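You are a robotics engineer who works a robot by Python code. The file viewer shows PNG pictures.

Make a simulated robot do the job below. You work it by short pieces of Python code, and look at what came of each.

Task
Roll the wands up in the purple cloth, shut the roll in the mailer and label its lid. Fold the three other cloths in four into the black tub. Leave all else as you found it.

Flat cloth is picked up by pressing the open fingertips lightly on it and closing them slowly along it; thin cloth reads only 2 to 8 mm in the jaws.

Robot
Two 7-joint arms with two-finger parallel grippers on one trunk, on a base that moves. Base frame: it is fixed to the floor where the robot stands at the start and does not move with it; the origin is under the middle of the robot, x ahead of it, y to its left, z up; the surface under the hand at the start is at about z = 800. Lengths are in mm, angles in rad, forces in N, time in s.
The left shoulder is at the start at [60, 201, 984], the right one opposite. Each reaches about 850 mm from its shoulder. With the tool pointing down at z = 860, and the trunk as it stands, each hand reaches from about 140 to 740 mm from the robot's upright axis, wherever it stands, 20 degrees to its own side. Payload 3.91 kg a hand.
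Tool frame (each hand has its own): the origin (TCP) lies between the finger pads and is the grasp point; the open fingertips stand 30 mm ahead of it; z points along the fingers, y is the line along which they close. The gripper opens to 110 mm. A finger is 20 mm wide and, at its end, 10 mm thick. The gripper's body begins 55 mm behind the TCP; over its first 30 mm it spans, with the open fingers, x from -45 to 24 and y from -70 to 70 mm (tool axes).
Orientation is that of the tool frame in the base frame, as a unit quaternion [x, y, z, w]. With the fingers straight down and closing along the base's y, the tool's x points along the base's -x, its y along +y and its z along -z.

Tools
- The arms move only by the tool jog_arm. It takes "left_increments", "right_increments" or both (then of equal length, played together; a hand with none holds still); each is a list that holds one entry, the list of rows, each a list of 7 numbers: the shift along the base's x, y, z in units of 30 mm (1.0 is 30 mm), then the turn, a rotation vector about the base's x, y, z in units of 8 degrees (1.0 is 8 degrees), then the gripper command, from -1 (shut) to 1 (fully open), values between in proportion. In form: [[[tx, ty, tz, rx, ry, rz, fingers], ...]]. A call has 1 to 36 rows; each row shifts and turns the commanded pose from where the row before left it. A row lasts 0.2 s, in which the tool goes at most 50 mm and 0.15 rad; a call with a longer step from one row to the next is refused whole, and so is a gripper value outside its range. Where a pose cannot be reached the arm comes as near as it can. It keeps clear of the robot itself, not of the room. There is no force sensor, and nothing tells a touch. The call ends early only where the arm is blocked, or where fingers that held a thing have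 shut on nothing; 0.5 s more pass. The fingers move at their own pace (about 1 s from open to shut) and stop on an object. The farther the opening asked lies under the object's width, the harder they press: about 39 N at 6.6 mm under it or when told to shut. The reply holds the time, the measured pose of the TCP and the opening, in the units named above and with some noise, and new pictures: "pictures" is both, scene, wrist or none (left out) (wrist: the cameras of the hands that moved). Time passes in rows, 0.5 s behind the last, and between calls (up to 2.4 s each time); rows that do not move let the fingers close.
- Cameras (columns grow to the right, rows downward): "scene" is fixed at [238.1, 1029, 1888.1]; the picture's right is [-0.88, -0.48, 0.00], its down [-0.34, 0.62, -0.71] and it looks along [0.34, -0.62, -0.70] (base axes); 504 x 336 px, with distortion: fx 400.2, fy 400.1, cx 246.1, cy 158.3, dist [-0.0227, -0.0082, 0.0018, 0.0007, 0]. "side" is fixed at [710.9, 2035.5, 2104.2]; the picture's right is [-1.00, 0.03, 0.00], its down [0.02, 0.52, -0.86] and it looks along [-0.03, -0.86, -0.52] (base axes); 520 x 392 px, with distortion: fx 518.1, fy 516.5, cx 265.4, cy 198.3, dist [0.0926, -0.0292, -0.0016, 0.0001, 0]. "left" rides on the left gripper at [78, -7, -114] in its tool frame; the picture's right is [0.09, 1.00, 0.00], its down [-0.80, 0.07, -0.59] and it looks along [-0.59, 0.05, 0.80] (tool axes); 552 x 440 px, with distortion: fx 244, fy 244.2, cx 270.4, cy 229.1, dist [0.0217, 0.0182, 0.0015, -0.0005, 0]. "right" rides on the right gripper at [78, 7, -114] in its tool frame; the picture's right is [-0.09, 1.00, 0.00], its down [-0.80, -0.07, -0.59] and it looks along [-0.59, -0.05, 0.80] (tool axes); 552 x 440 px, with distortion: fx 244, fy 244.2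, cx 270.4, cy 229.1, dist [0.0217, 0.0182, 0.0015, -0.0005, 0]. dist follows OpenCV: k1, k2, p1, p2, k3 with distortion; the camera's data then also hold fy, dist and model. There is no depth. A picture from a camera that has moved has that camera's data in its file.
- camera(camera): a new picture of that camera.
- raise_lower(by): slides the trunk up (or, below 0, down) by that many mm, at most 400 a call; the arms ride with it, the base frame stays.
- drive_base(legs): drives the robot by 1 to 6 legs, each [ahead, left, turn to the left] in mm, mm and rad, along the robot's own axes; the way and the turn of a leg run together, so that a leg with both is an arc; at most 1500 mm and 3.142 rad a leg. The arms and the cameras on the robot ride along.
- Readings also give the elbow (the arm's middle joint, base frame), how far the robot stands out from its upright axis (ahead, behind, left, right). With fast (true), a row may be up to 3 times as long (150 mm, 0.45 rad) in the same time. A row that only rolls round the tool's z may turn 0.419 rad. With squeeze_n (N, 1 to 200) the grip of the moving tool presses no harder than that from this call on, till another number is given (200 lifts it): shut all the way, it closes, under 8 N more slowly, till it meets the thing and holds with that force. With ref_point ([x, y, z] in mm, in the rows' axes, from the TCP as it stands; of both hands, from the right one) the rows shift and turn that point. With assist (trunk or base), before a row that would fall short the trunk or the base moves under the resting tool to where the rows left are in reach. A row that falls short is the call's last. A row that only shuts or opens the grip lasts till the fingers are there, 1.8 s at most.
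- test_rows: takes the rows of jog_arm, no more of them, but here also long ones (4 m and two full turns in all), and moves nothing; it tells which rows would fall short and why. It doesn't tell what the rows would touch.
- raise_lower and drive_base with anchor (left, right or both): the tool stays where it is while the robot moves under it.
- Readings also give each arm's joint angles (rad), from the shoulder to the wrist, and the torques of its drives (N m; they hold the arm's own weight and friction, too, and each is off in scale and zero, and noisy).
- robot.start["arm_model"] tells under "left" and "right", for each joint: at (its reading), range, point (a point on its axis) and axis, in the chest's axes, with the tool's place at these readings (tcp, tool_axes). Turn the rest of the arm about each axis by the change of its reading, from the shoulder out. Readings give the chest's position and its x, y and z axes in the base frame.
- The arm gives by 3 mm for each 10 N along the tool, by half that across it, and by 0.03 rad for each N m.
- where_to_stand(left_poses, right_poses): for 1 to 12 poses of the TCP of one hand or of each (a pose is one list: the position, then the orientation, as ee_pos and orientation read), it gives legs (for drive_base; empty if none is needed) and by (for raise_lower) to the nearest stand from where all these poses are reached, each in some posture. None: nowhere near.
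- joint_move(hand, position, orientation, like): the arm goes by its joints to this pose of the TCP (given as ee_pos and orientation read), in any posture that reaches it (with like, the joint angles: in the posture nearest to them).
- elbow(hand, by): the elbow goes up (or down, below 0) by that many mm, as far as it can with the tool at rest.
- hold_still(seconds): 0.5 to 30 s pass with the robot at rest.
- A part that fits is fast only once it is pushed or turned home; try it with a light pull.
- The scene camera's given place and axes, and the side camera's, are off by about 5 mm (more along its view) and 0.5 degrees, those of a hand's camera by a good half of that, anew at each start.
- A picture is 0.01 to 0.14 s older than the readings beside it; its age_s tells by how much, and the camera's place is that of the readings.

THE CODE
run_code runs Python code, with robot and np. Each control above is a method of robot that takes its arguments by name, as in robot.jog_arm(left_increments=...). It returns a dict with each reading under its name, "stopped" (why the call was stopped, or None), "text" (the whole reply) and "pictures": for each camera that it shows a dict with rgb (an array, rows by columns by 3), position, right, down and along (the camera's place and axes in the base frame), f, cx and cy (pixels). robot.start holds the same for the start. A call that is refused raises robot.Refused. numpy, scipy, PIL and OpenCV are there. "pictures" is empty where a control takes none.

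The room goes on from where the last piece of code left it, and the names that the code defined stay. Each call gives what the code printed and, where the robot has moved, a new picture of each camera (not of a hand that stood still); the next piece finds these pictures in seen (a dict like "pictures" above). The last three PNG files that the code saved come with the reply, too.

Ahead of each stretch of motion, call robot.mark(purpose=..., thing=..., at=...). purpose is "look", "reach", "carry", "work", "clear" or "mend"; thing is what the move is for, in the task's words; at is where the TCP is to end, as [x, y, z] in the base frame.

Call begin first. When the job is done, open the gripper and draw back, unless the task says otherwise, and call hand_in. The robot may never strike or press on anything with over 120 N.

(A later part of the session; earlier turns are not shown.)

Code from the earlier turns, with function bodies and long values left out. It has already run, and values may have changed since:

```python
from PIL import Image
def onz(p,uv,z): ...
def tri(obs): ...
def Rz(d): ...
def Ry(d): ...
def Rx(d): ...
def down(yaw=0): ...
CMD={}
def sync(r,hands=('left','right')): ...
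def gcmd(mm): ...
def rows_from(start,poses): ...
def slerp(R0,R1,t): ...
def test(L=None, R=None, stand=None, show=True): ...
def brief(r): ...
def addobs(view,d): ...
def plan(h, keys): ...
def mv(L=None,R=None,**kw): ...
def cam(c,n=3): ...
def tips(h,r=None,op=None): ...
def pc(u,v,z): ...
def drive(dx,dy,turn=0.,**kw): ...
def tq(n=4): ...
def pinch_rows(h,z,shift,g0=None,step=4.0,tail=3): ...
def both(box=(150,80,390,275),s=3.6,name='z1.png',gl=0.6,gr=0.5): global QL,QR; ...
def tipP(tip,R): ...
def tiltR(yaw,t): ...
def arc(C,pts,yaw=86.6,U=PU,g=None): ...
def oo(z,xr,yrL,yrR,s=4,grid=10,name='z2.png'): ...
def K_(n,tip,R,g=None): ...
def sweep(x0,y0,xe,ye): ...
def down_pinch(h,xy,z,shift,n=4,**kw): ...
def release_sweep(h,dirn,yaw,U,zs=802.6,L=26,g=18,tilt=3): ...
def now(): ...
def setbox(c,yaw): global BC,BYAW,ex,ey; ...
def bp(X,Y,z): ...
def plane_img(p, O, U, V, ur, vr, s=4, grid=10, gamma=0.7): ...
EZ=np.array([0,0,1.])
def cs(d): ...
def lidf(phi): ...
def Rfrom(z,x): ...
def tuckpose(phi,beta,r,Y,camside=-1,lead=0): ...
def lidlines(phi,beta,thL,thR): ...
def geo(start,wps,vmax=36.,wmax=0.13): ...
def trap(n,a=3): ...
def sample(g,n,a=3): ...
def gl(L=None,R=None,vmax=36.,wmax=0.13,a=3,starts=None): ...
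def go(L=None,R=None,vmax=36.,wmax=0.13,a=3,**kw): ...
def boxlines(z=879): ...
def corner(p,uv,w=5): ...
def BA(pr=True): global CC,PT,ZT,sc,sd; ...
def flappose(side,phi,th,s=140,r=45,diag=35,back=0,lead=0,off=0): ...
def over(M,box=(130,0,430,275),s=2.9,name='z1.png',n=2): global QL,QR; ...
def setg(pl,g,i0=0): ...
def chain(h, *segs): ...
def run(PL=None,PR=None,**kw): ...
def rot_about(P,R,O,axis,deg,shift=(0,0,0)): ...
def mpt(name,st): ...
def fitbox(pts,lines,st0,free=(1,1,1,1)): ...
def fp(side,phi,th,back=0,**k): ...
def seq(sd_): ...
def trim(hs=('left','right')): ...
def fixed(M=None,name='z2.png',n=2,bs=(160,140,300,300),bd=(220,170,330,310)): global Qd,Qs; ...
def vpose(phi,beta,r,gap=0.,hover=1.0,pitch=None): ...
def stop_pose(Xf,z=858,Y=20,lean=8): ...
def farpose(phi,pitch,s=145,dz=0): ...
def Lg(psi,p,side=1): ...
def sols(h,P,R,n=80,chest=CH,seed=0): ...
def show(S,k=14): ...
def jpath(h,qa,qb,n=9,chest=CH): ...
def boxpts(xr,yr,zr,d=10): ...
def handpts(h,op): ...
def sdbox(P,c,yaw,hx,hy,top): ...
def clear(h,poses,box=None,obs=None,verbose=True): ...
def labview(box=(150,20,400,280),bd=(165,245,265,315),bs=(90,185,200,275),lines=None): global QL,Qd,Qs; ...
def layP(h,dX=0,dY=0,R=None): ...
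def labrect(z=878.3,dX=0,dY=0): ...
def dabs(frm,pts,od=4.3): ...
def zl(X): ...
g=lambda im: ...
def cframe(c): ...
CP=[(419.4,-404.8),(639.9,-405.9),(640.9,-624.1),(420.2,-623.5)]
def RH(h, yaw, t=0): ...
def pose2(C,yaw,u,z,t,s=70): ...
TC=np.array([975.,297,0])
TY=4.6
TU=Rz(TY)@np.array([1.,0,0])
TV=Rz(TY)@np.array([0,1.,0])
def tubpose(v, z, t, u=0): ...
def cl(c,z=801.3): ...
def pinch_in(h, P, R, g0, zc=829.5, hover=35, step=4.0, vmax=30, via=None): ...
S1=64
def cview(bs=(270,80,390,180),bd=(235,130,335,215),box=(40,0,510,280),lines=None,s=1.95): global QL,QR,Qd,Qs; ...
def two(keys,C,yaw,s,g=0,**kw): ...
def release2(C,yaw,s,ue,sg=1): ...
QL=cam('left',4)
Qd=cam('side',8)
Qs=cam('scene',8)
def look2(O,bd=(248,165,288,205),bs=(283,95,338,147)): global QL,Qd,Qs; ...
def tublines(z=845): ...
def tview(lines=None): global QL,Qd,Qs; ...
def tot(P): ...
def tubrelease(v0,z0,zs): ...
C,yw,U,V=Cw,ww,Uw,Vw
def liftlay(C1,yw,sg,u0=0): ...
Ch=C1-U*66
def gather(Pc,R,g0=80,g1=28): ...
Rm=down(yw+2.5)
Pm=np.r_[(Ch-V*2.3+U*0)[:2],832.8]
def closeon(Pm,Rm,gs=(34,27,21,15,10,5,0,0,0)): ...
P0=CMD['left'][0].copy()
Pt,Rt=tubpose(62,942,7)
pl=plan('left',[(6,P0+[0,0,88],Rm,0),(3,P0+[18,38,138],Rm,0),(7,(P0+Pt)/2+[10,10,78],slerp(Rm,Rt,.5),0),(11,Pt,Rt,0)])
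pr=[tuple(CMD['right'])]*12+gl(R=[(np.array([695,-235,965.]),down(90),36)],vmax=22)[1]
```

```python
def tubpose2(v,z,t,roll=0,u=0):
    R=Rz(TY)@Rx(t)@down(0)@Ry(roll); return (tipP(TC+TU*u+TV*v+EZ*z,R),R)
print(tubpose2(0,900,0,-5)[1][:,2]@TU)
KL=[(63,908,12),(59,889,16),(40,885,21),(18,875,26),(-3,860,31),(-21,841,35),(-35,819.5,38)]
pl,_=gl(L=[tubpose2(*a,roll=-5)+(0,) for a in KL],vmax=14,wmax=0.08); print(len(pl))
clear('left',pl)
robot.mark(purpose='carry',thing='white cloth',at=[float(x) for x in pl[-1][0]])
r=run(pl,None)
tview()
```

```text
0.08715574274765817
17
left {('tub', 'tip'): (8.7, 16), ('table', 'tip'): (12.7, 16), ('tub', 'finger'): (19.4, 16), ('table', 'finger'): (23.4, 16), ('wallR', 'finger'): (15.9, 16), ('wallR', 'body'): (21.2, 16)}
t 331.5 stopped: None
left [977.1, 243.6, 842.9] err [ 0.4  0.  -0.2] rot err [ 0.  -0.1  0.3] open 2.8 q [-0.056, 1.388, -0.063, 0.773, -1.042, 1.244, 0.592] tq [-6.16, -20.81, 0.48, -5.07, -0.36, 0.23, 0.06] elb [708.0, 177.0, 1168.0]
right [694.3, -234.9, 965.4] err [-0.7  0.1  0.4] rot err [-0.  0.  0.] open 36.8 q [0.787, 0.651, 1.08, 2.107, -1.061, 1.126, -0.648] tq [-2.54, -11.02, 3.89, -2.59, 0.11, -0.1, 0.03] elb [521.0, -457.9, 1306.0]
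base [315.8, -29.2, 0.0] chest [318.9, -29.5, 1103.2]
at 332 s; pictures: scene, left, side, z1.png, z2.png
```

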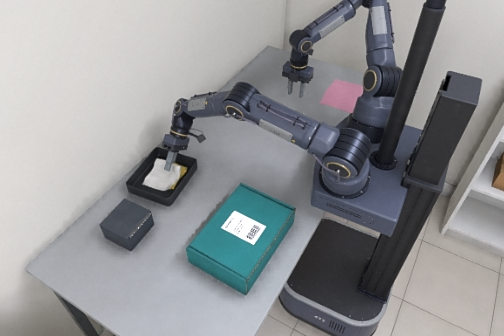

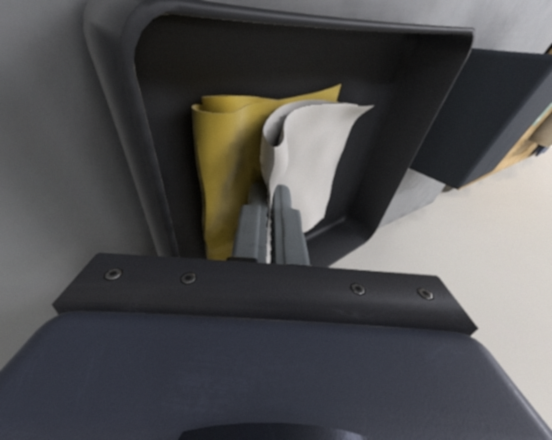

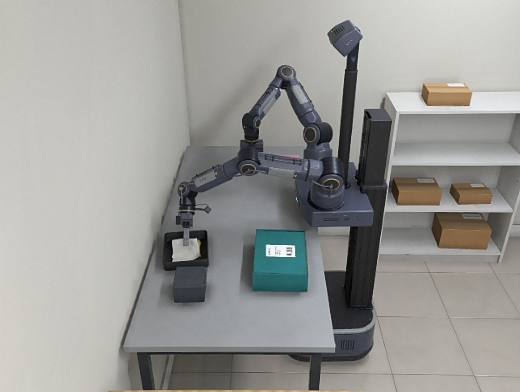

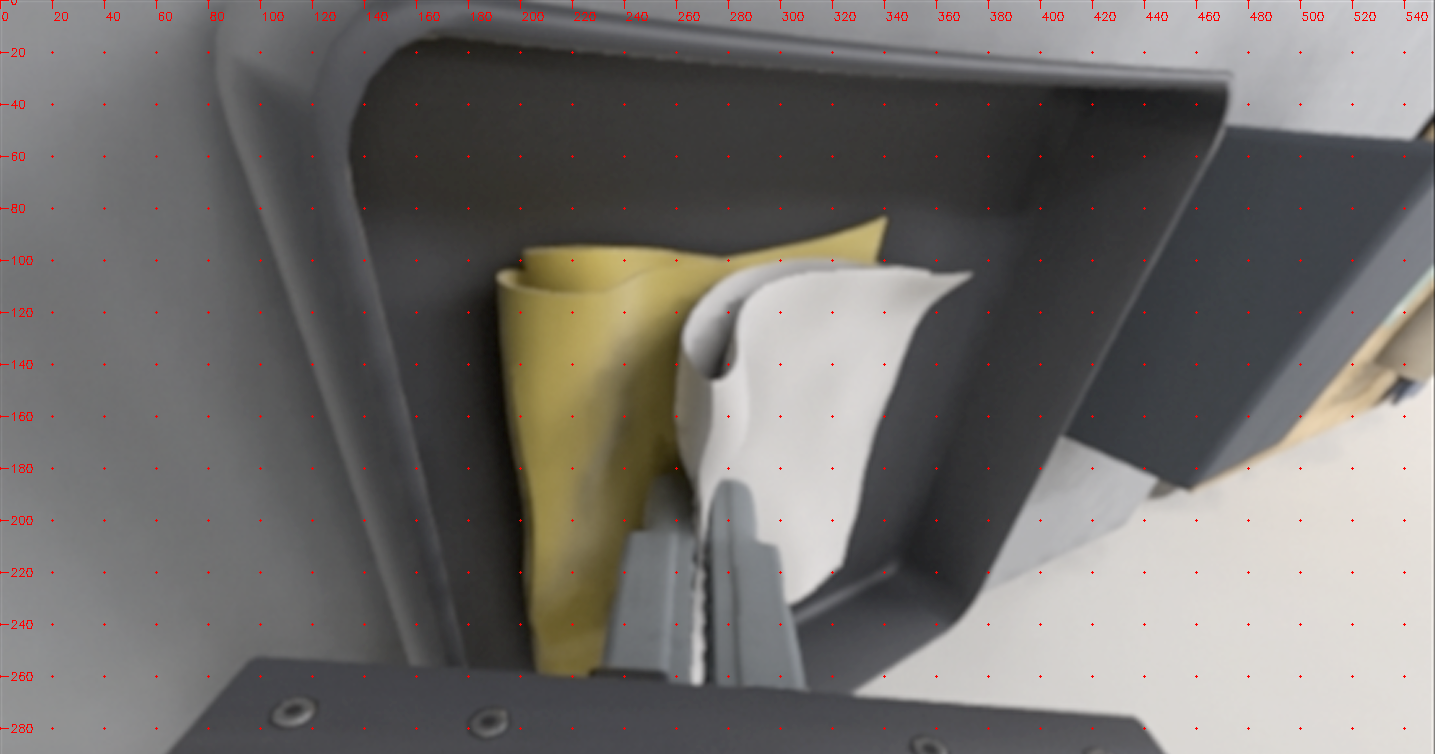

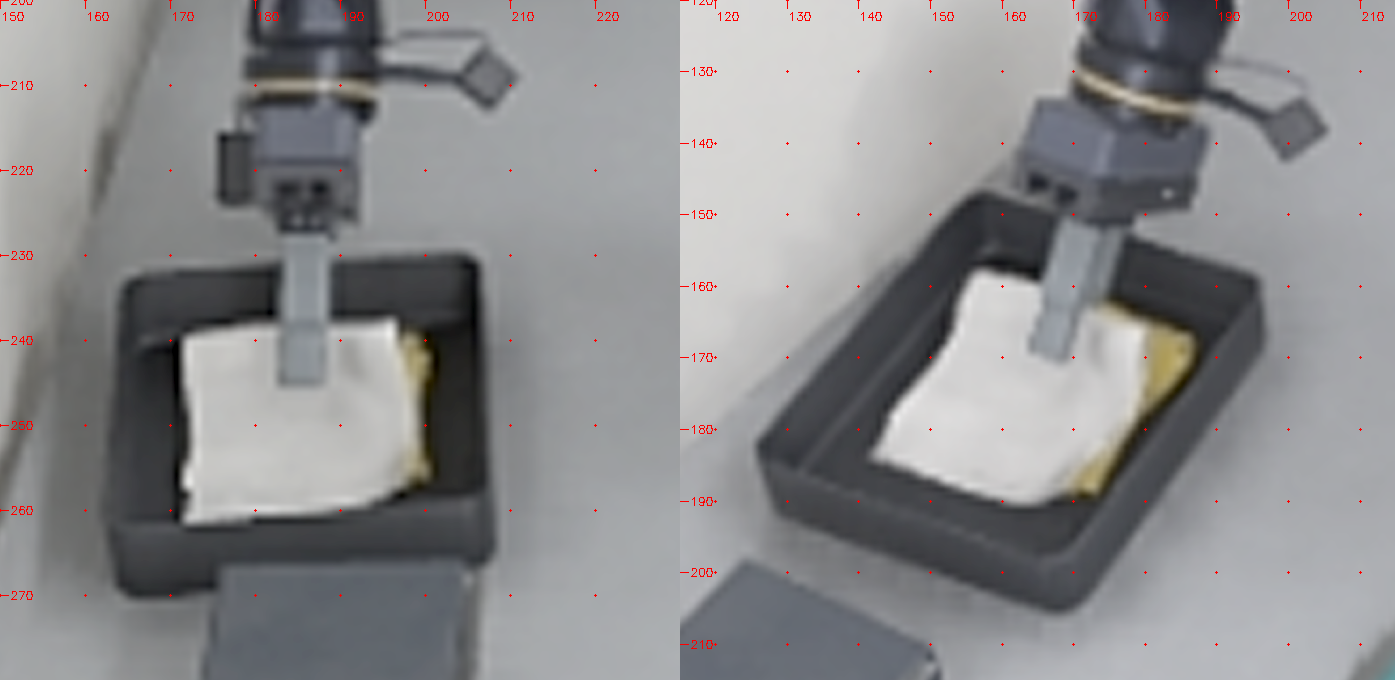

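```python
def tubrelease(v0,z0,zs,roll=0,sw=31):
    K=[(1,v0,z0+0.1,38,15,roll),(2,v0-1,z0+4.5,37,15,roll),(3,v0-11,z0+4.5,23,15,roll*.7),(2,v0-21,zs+1,10,15,roll*.3),(2,v0-sw,zs,0,15,0),(2,v0-sw-1,zs+22,0,15,0),(3,v0-25,zs+70,0,24,0)]
    return plan('left',[(n,)+tubpose2(v,z,t,ro)+(g,) for n,v,z,t,g,ro in K])
pl=tubrelease(-35,819.5,822,roll=-5); clear('left',pl)
robot.mark(purpose='clear',thing='white cloth',at=[float(x) for x in pl[-1][0]])
r=run(pl,None)
tview()
a=plane_img(QL,TC+EZ*812,-TV,TU,(-110,110),(-95,95),s=4.5,grid=10,gamma=1.1); Image.fromarray(a).save('z3.png')
```

```text
left {('tub', 'tip'): (4.1, 0), ('table', 'tip'): (8.1, 0), ('wallR', 'tip'): (13.5, 11), ('tub', 'finger'): (14.9, 0), ('table', 'finger'): (18.9, 0), ('wallR', 'finger'): (6.5, 9), ('wallR', 'body'): (21.3, 0)}
t 336.2 stopped: None
left [980.5, 239.2, 921.9] err [ 0.7  2.  -0.1] rot err [0.1 0.1 0.2] open 23.8 q [0.199, 1.159, 0.326, 0.735, -0.675, 1.309, 0.211] tq [-5.45, -21.18, 2.12, -4.9, 0.09, 0.06, -0.03] elb [679.0, 277.0, 1210.0]
right [694.3, -234.5, 965.5] err [-0.7  0.5  0.5] rot err [-0.2  0.   0. ] open 36.8 q [0.787, 0.651, 1.08, 2.107, -1.061, 1.126, -0.648] tq [-2.65, -11.24, 3.87, -2.48, 0.14, -0.14, 0.02] elb [522.0, -459.0, 1306.0]
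base [315.8, -29.2, 0.0] chest [318.8, -29.1, 1103.2]
at 336 s; pictures: scene, left, side, z1.png, z2.png, z3.png
```

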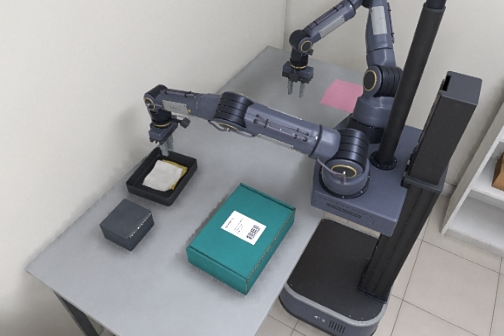

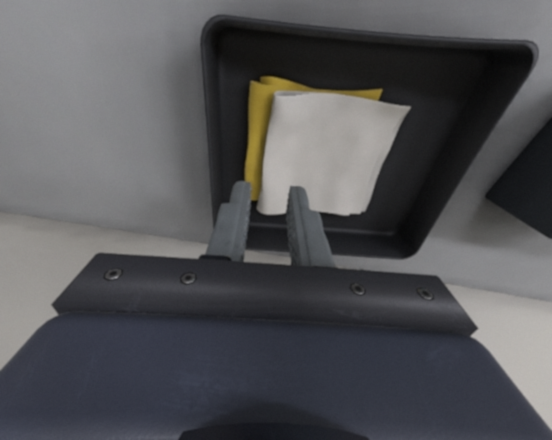

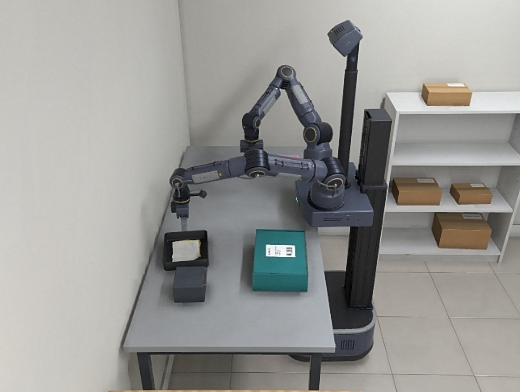

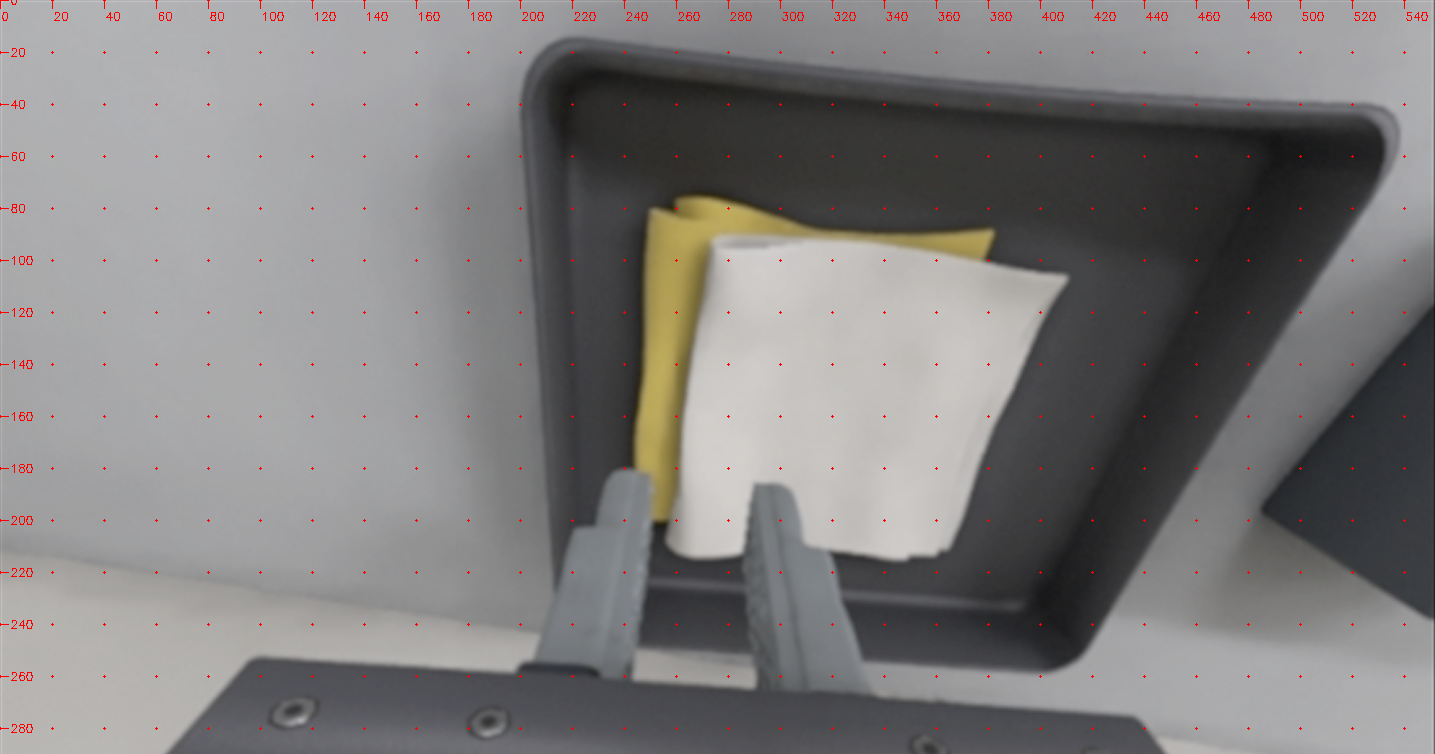

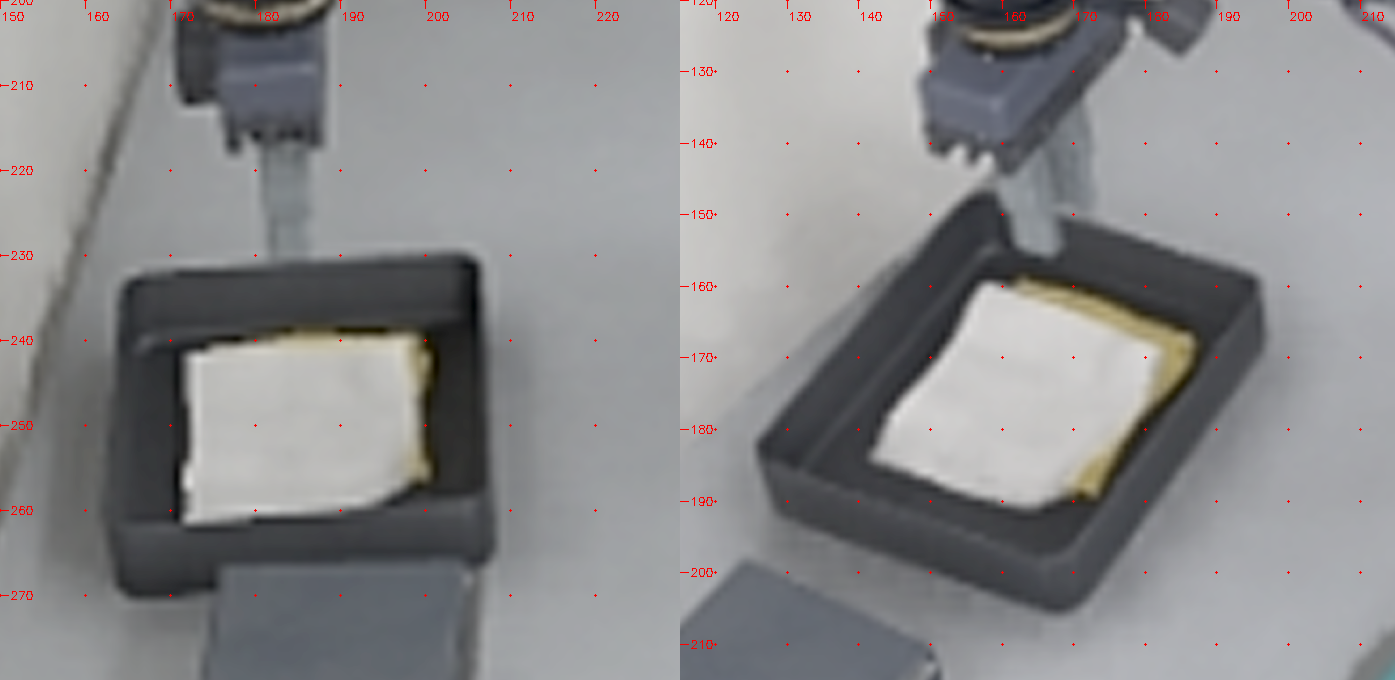

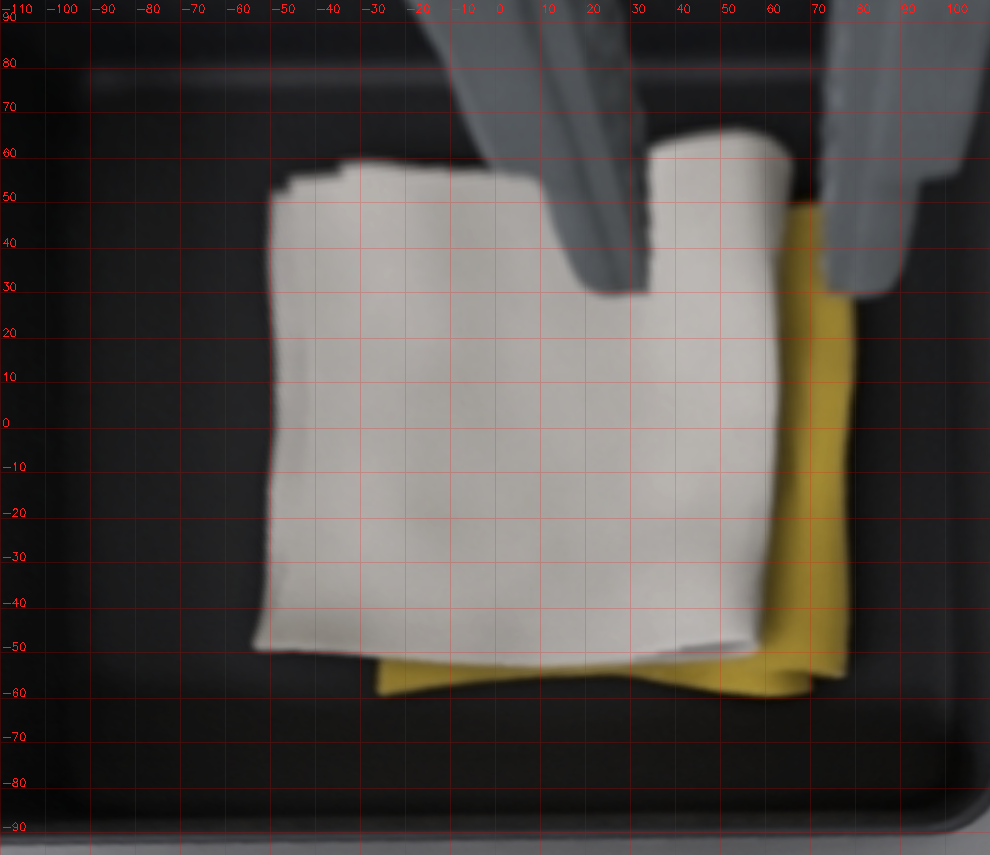

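```python
C,yw,U,V=cframe(CP)
robot.mark(purpose='reach',thing='pink cloth',at=[545.,-590.,965.])
r=drive(165-315.8,-385+29.2)
QR=cam('right',4)
a=plane_img(QR,C+EZ*801.3,-V,U,(-135,135),(-135,135),s=3.6,grid=10,gamma=0.6)
Image.fromarray(a).save('z1.png'); print(C,yw)
```

```text
t 339.0 stopped: None
left [829.7, -119.9, 921.7] err [0. 0. 0.] rot err [0. 0. 0.] open 23.8 q [0.199, 1.159, 0.326, 0.738, -0.677, 1.307, 0.213] tq [-5.64, -21.65, 2.21, -4.66, 0.02, -0.04, 0.06] elb [529.0, -81.0, 1210.0]
right [543.4, -592.6, 965.2] err [0. 0. 0.] rot err [0. 0. 0.] open 36.8 q [0.785, 0.653, 1.08, 2.107, -1.063, 1.124, -0.648] tq [-2.53, -11.5, 4.03, -2.21, 0.13, -0.17, 0.03] elb [371.0, -816.0, 1306.0]
base [163.0, -388.1, 0.004] chest [168.0, -386.7, 1103.2]
[ 530.1   -514.575    0.   ] 0.0076433669141664495
at 339 s; pictures: scene, right, left, side, z1.png
```

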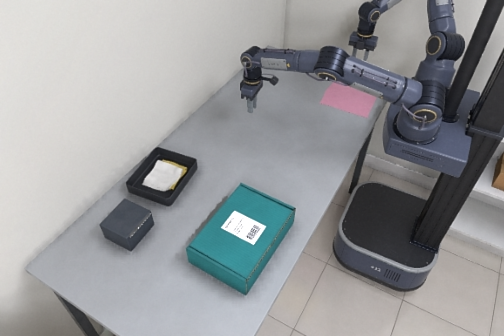

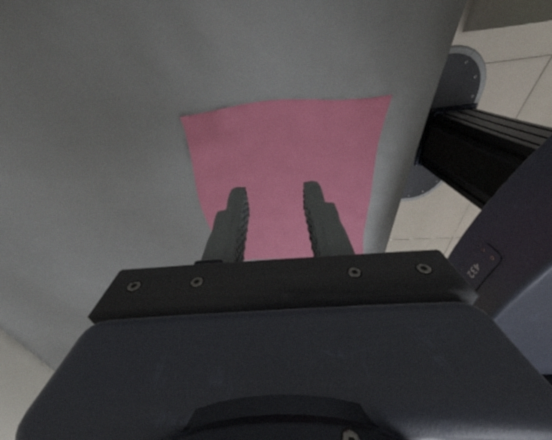

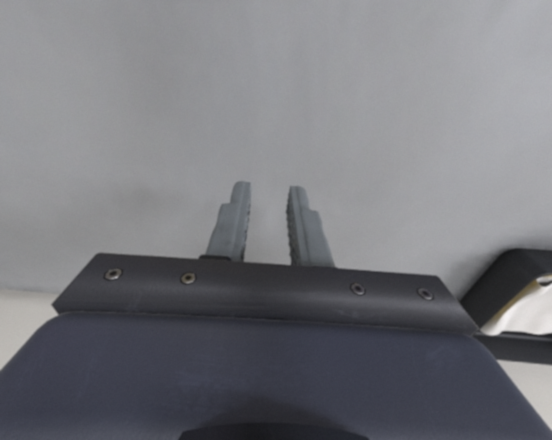

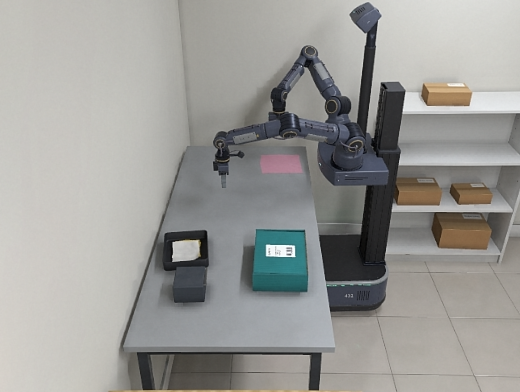

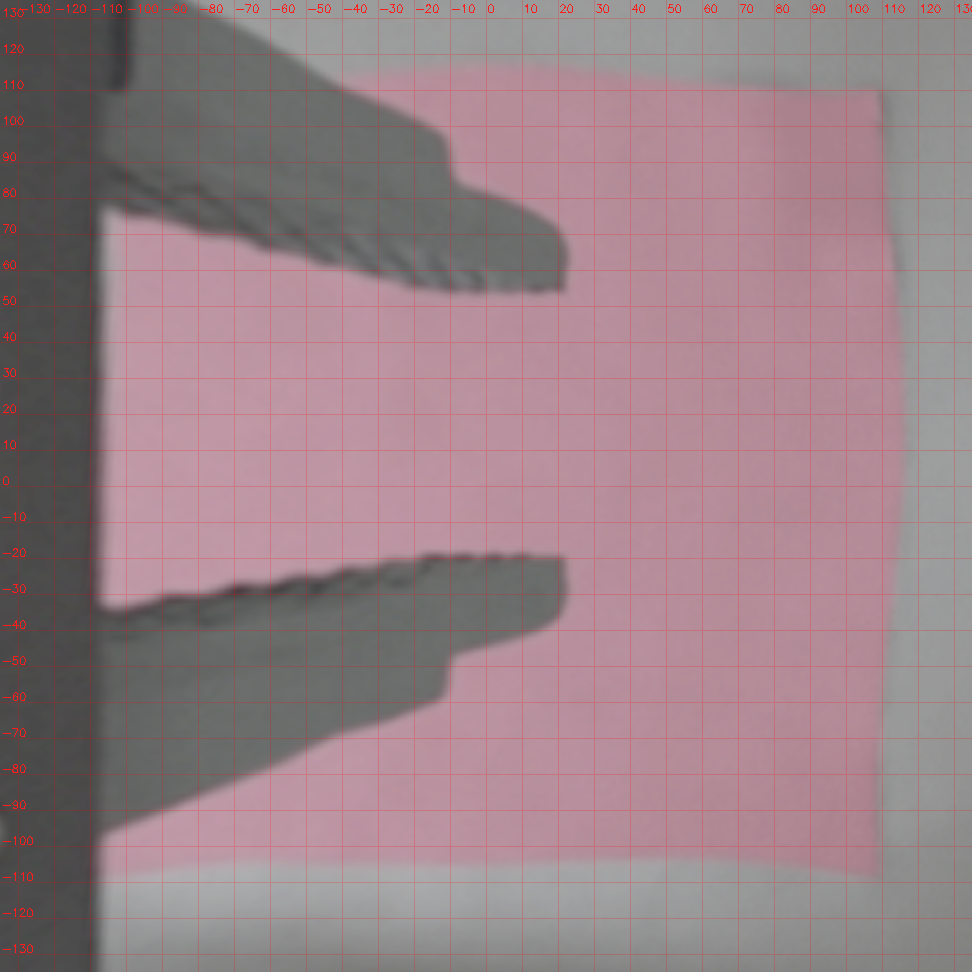

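```python
C1=C+U*3
k=pose2(C1,yw,0,800,0,S1)
wl,tl=pinch_in('left',k['left'][0],k['left'][1],36,via=[(np.array([720,-240,930.]),down(-34),30),(np.array([570,-410,900.]),down(-81),36)])
wr,tr=pinch_in('right',k['right'][0],k['right'][1],36)
dith=lambda L:[(P+np.array([0,0,0.06*(i%2)]),R,g) for i,(P,R,g) in enumerate(L)]
pl,_=gl(L=wl,vmax=38); _,pr=gl(R=wr,vmax=22)
pr=[tuple(CMD['right'])]*(len(pl)-len(pr))+pr
print(len(pl),len(tl))
robot.mark(purpose='reach',thing='pink cloth',at=[float(x) for x in tl[-1][0]])
r=run(pl+dith(tl),pr+dith(tr),squeeze_n=25)
cview(bs=(290,50,410,150),bd=(235,115,335,200))
```

```text
18 13
t 347.0 stopped: None
left [533.4, -451.5, 831.6] err [ 0.3 -0.9  2.1] rot err [-0.2 -0.  -0.2] open 1.8 q [-0.279, 1.19, 0.452, 1.775, -1.143, 0.813, -0.023] tq [-3.43, -14.44, 2.46, -1.16, 0.01, 0.19, 0.03] elb [527.0, -223.0, 1251.0]
right [533.4, -578.0, 831.6] err [0.3 0.6 2.1] rot err [-0.2 -0.1 -0.1] open 1.8 q [0.653, 0.976, 0.735, 2.138, -1.525, 0.934, -0.335] tq [-2.6, -10.48, 2.2, 0.61, 0.23, -0.21, 0.01] elb [448.0, -812.0, 1224.0]
base [163.0, -388.0, 0.004] chest [167.2, -387.2, 1103.7]
at 347 s; pictures: scene, right, left, side, z1.png, z2.png
```

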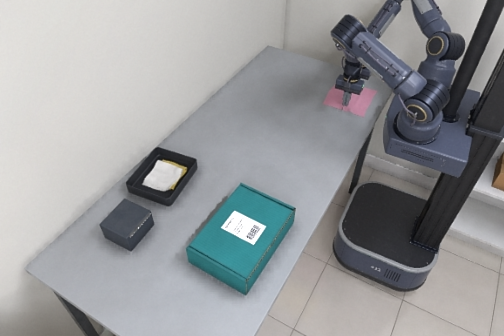

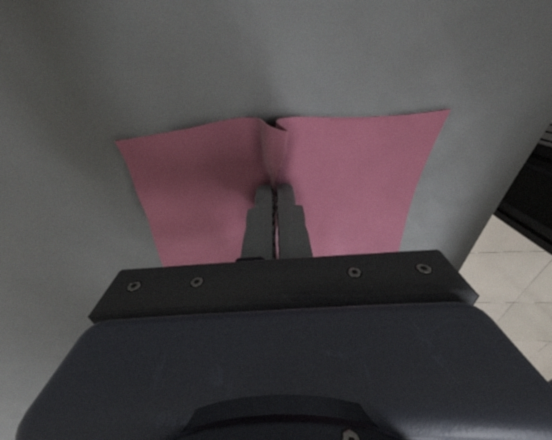

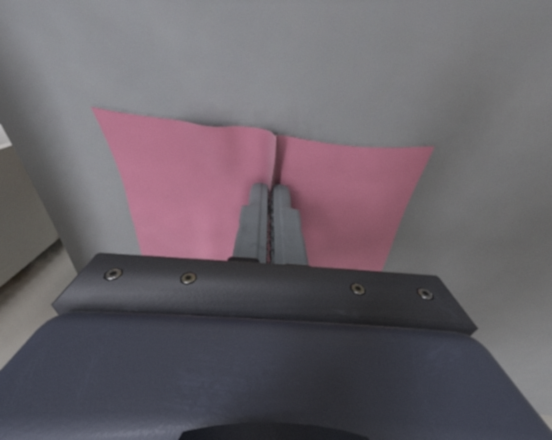

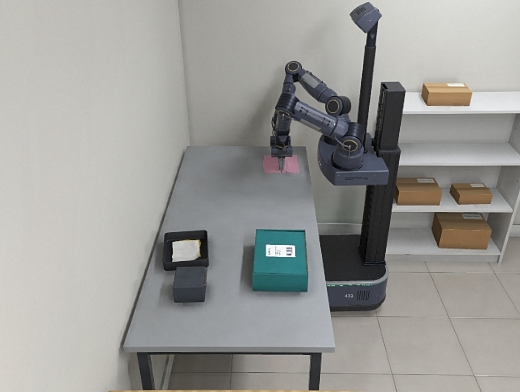

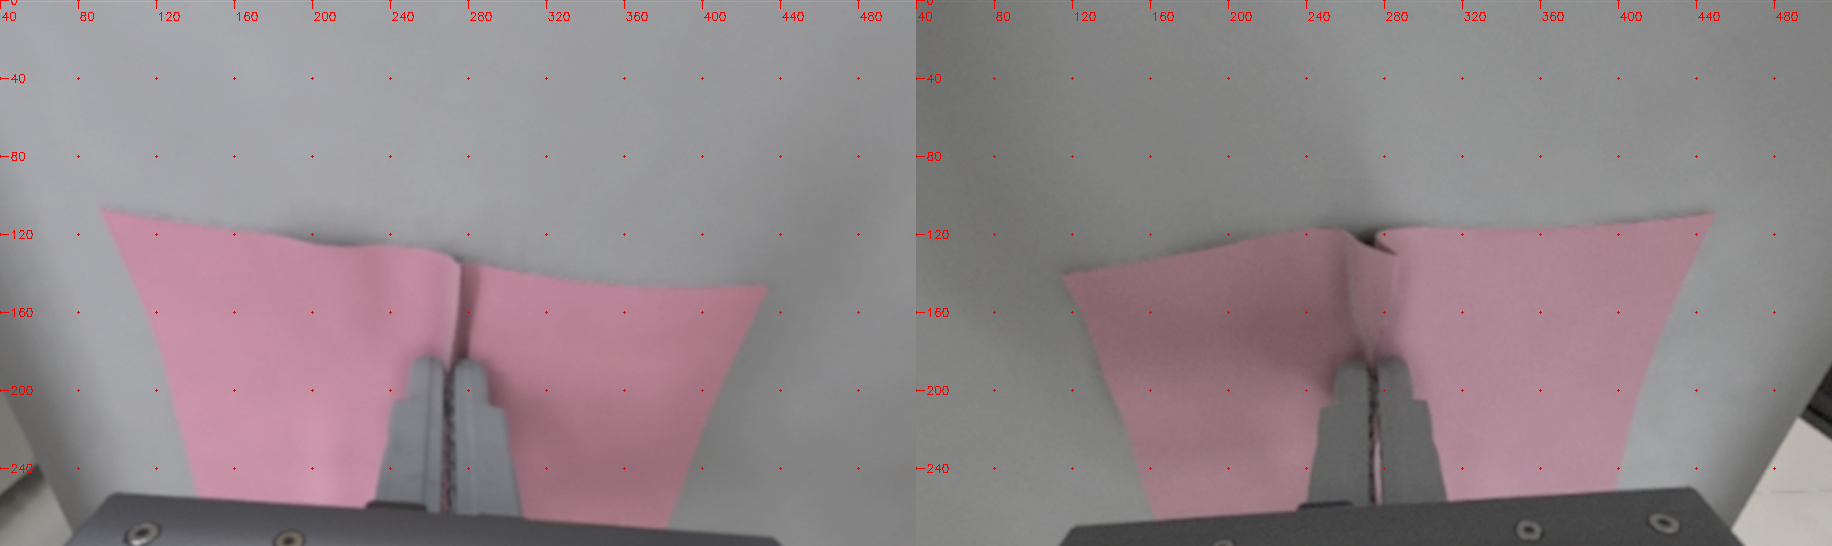

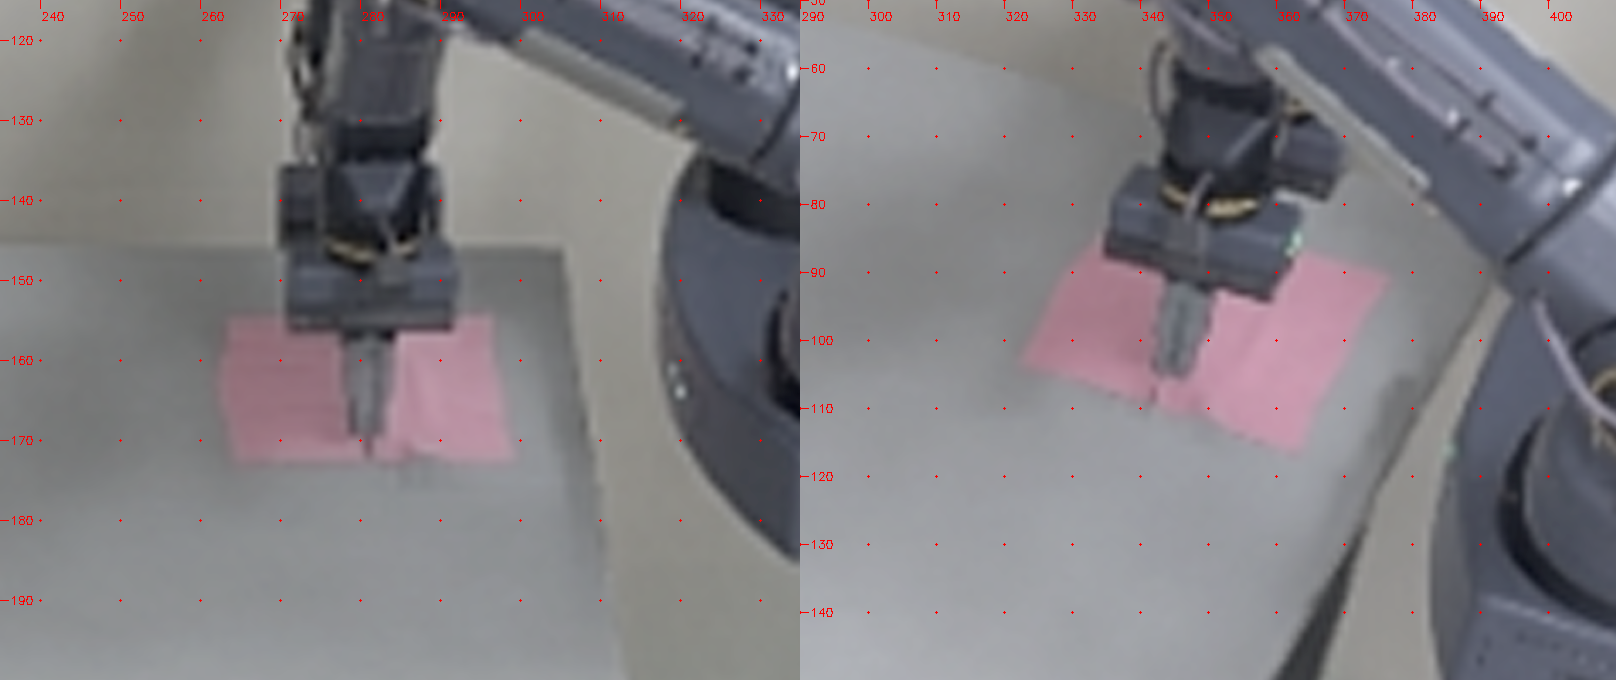

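```python
pl,pr=liftlay(C1,yw,1,u0=-25)
robot.mark(purpose='work',thing='pink cloth',at=[float(x) for x in pl[-1][0]])
r=run(pl,pr)
if r: cview(bs=(280,50,400,150),bd=(225,115,325,200))
```

```text
t 352.5 stopped: None
left [645.6, -451.6, 833.1] err [ 0.2 -1.   0.6] rot err [0.1 0.1 0.1] open 1.8 q [-0.19, 1.662, 0.627, 0.604, -0.616, 1.765, -0.874] tq [-5.36, -20.59, 2.43, -2.44, 0.28, 0.7, 0.01] elb [556.0, -255.0, 1097.0]
right [645.7, -578.7, 831.8] err [ 0.3 -0.1 -0.7] rot err [-0.2 -0.2 -0.1] open 1.8 q [0.389, 1.382, 0.726, 1.065, -0.908, 1.749, -1.056] tq [-5.78, -17.56, 3.97, -0.83, 0.48, 0.63, 0.03] elb [533.0, -728.0, 1120.0]
base [163.0, -387.9, 0.004] chest [168.8, -387.2, 1103.8]
at 353 s; pictures: scene, right, left, side, z1.png, z2.png
```

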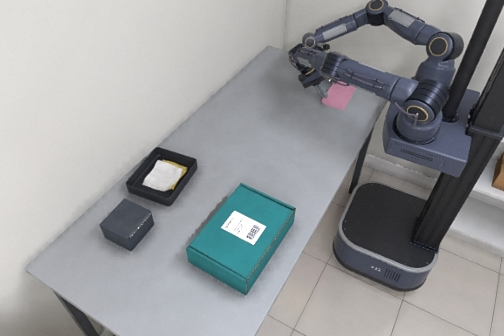

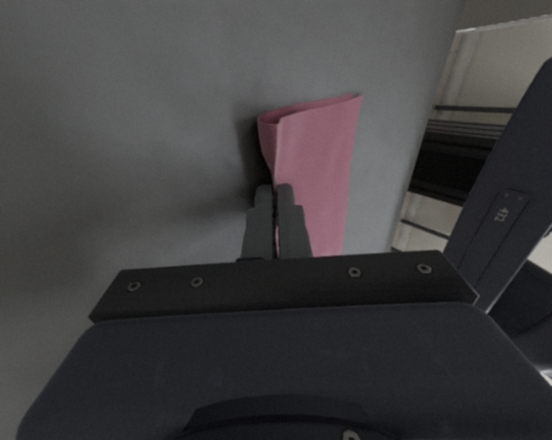

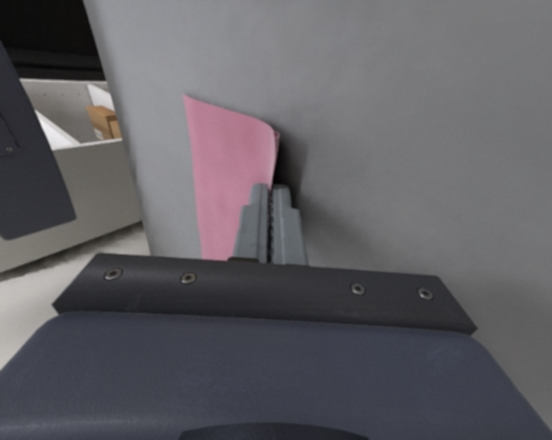

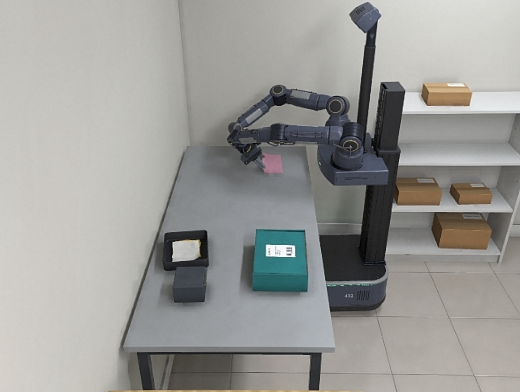

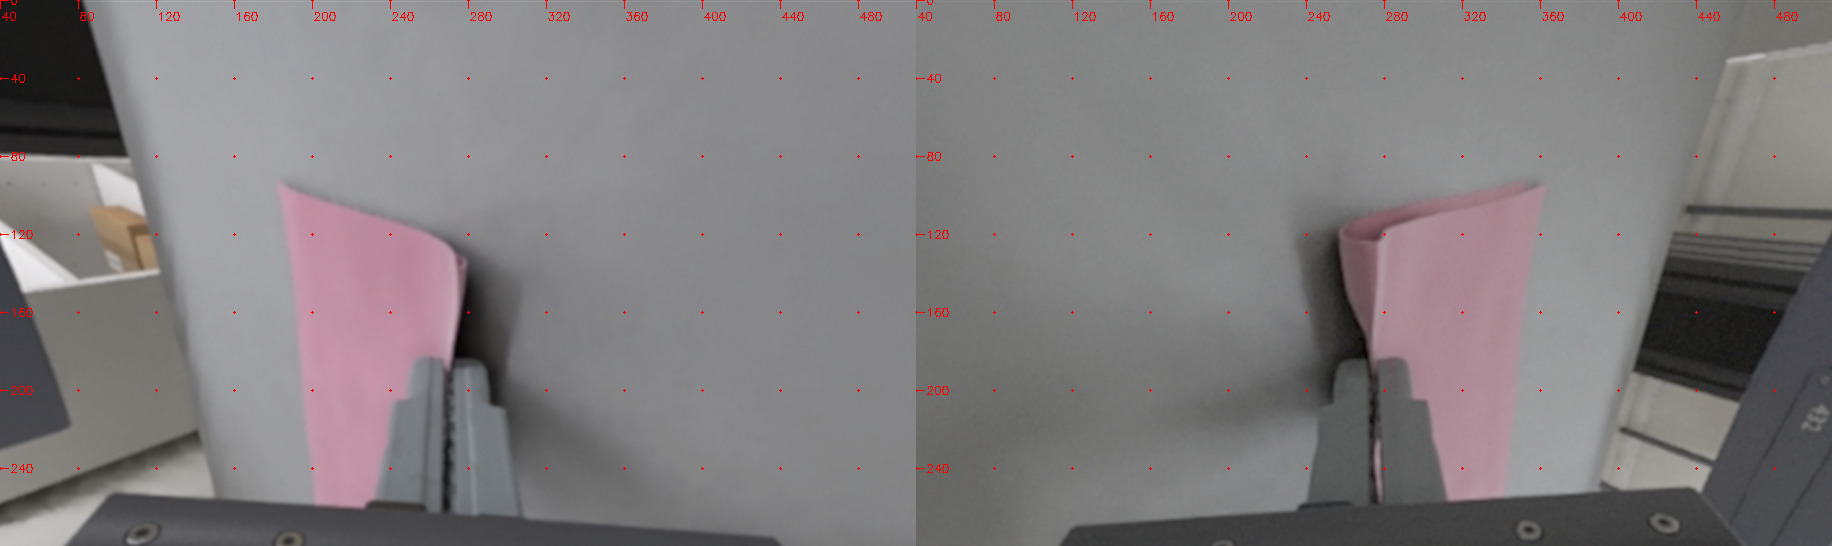

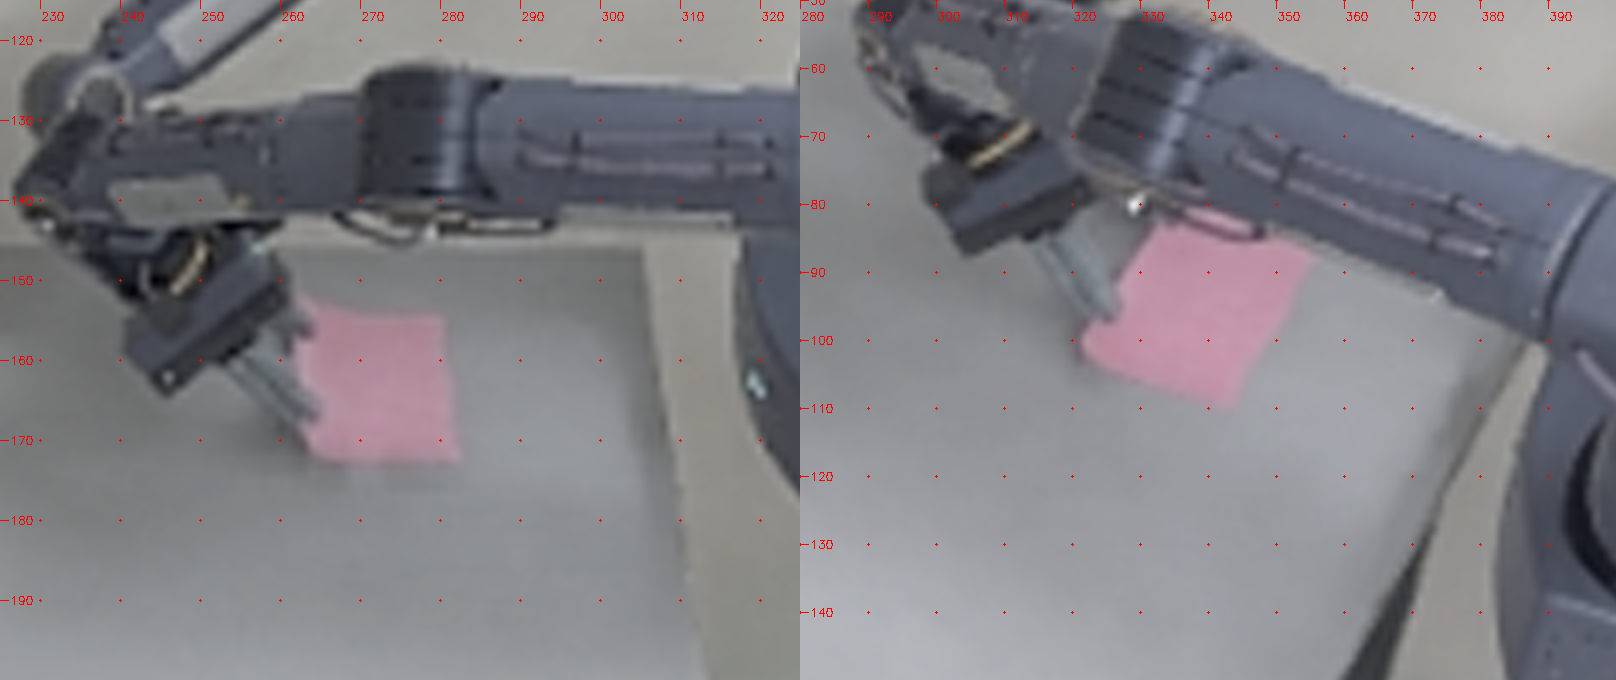

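```python
o=release2(C1,yw,S1,93,sg=1)
Ch=C1+U*51
Rl2=down(yw)
PRw=np.array([700,-700,965.])
kl=o['left']+[(3,pose2(C1,yw,133,830,0,S1)['left'][0],RH('left',yw+10),24),(6,np.r_[(Ch+U*70+V*30)[:2],890],down(yw-40),50),(7,np.r_[(Ch+U*52)[:2],890],Rl2,80)]
kr=o['right']+[(3,pose2(C1,yw,137,838,0,S1+14)['right'][0],RH('right',yw),24),(5,np.array([692,-670,935.]),down(90),36),(5,PRw,down(90),36)]
pl=plan('left',kl); pr=plan('right',kr)
robot.mark(purpose='clear',thing='pink cloth',at=[float(x) for x in pl[-1][0]])
r=run(pl,pr)
if r: look2(Ch,bd=(250,143,290,183),bs=(310,70,365,120))
```

```text
t 358.6 stopped: None
left [636.5, -515.6, 890.1] err [ 0.4 -1.   0.1] rot err [-0.2  0.2  0.1] open 80.2 q [-0.482, 1.218, 0.279, 1.264, -0.66, 1.004, 1.065] tq [-4.51, -18.8, 2.4, -4.23, 0.02, 0.05, 0.05] elb [507.0, -283.0, 1263.0]
right [700.2, -700.7, 964.3] err [ 0.2 -0.7 -0.7] rot err [0.1 0.2 0.2] open 36.8 q [0.714, 0.874, 0.927, 1.433, -1.063, 1.319, -1.159] tq [-4.19, -15.83, 4.68, -2.51, 0.09, -0.15, 0.01] elb [421.0, -821.0, 1249.0]
base [163.0, -387.9, 0.004] chest [168.1, -387.7, 1103.4]
at 359 s; pictures: scene, right, left, side, z3.png, z2.png
```

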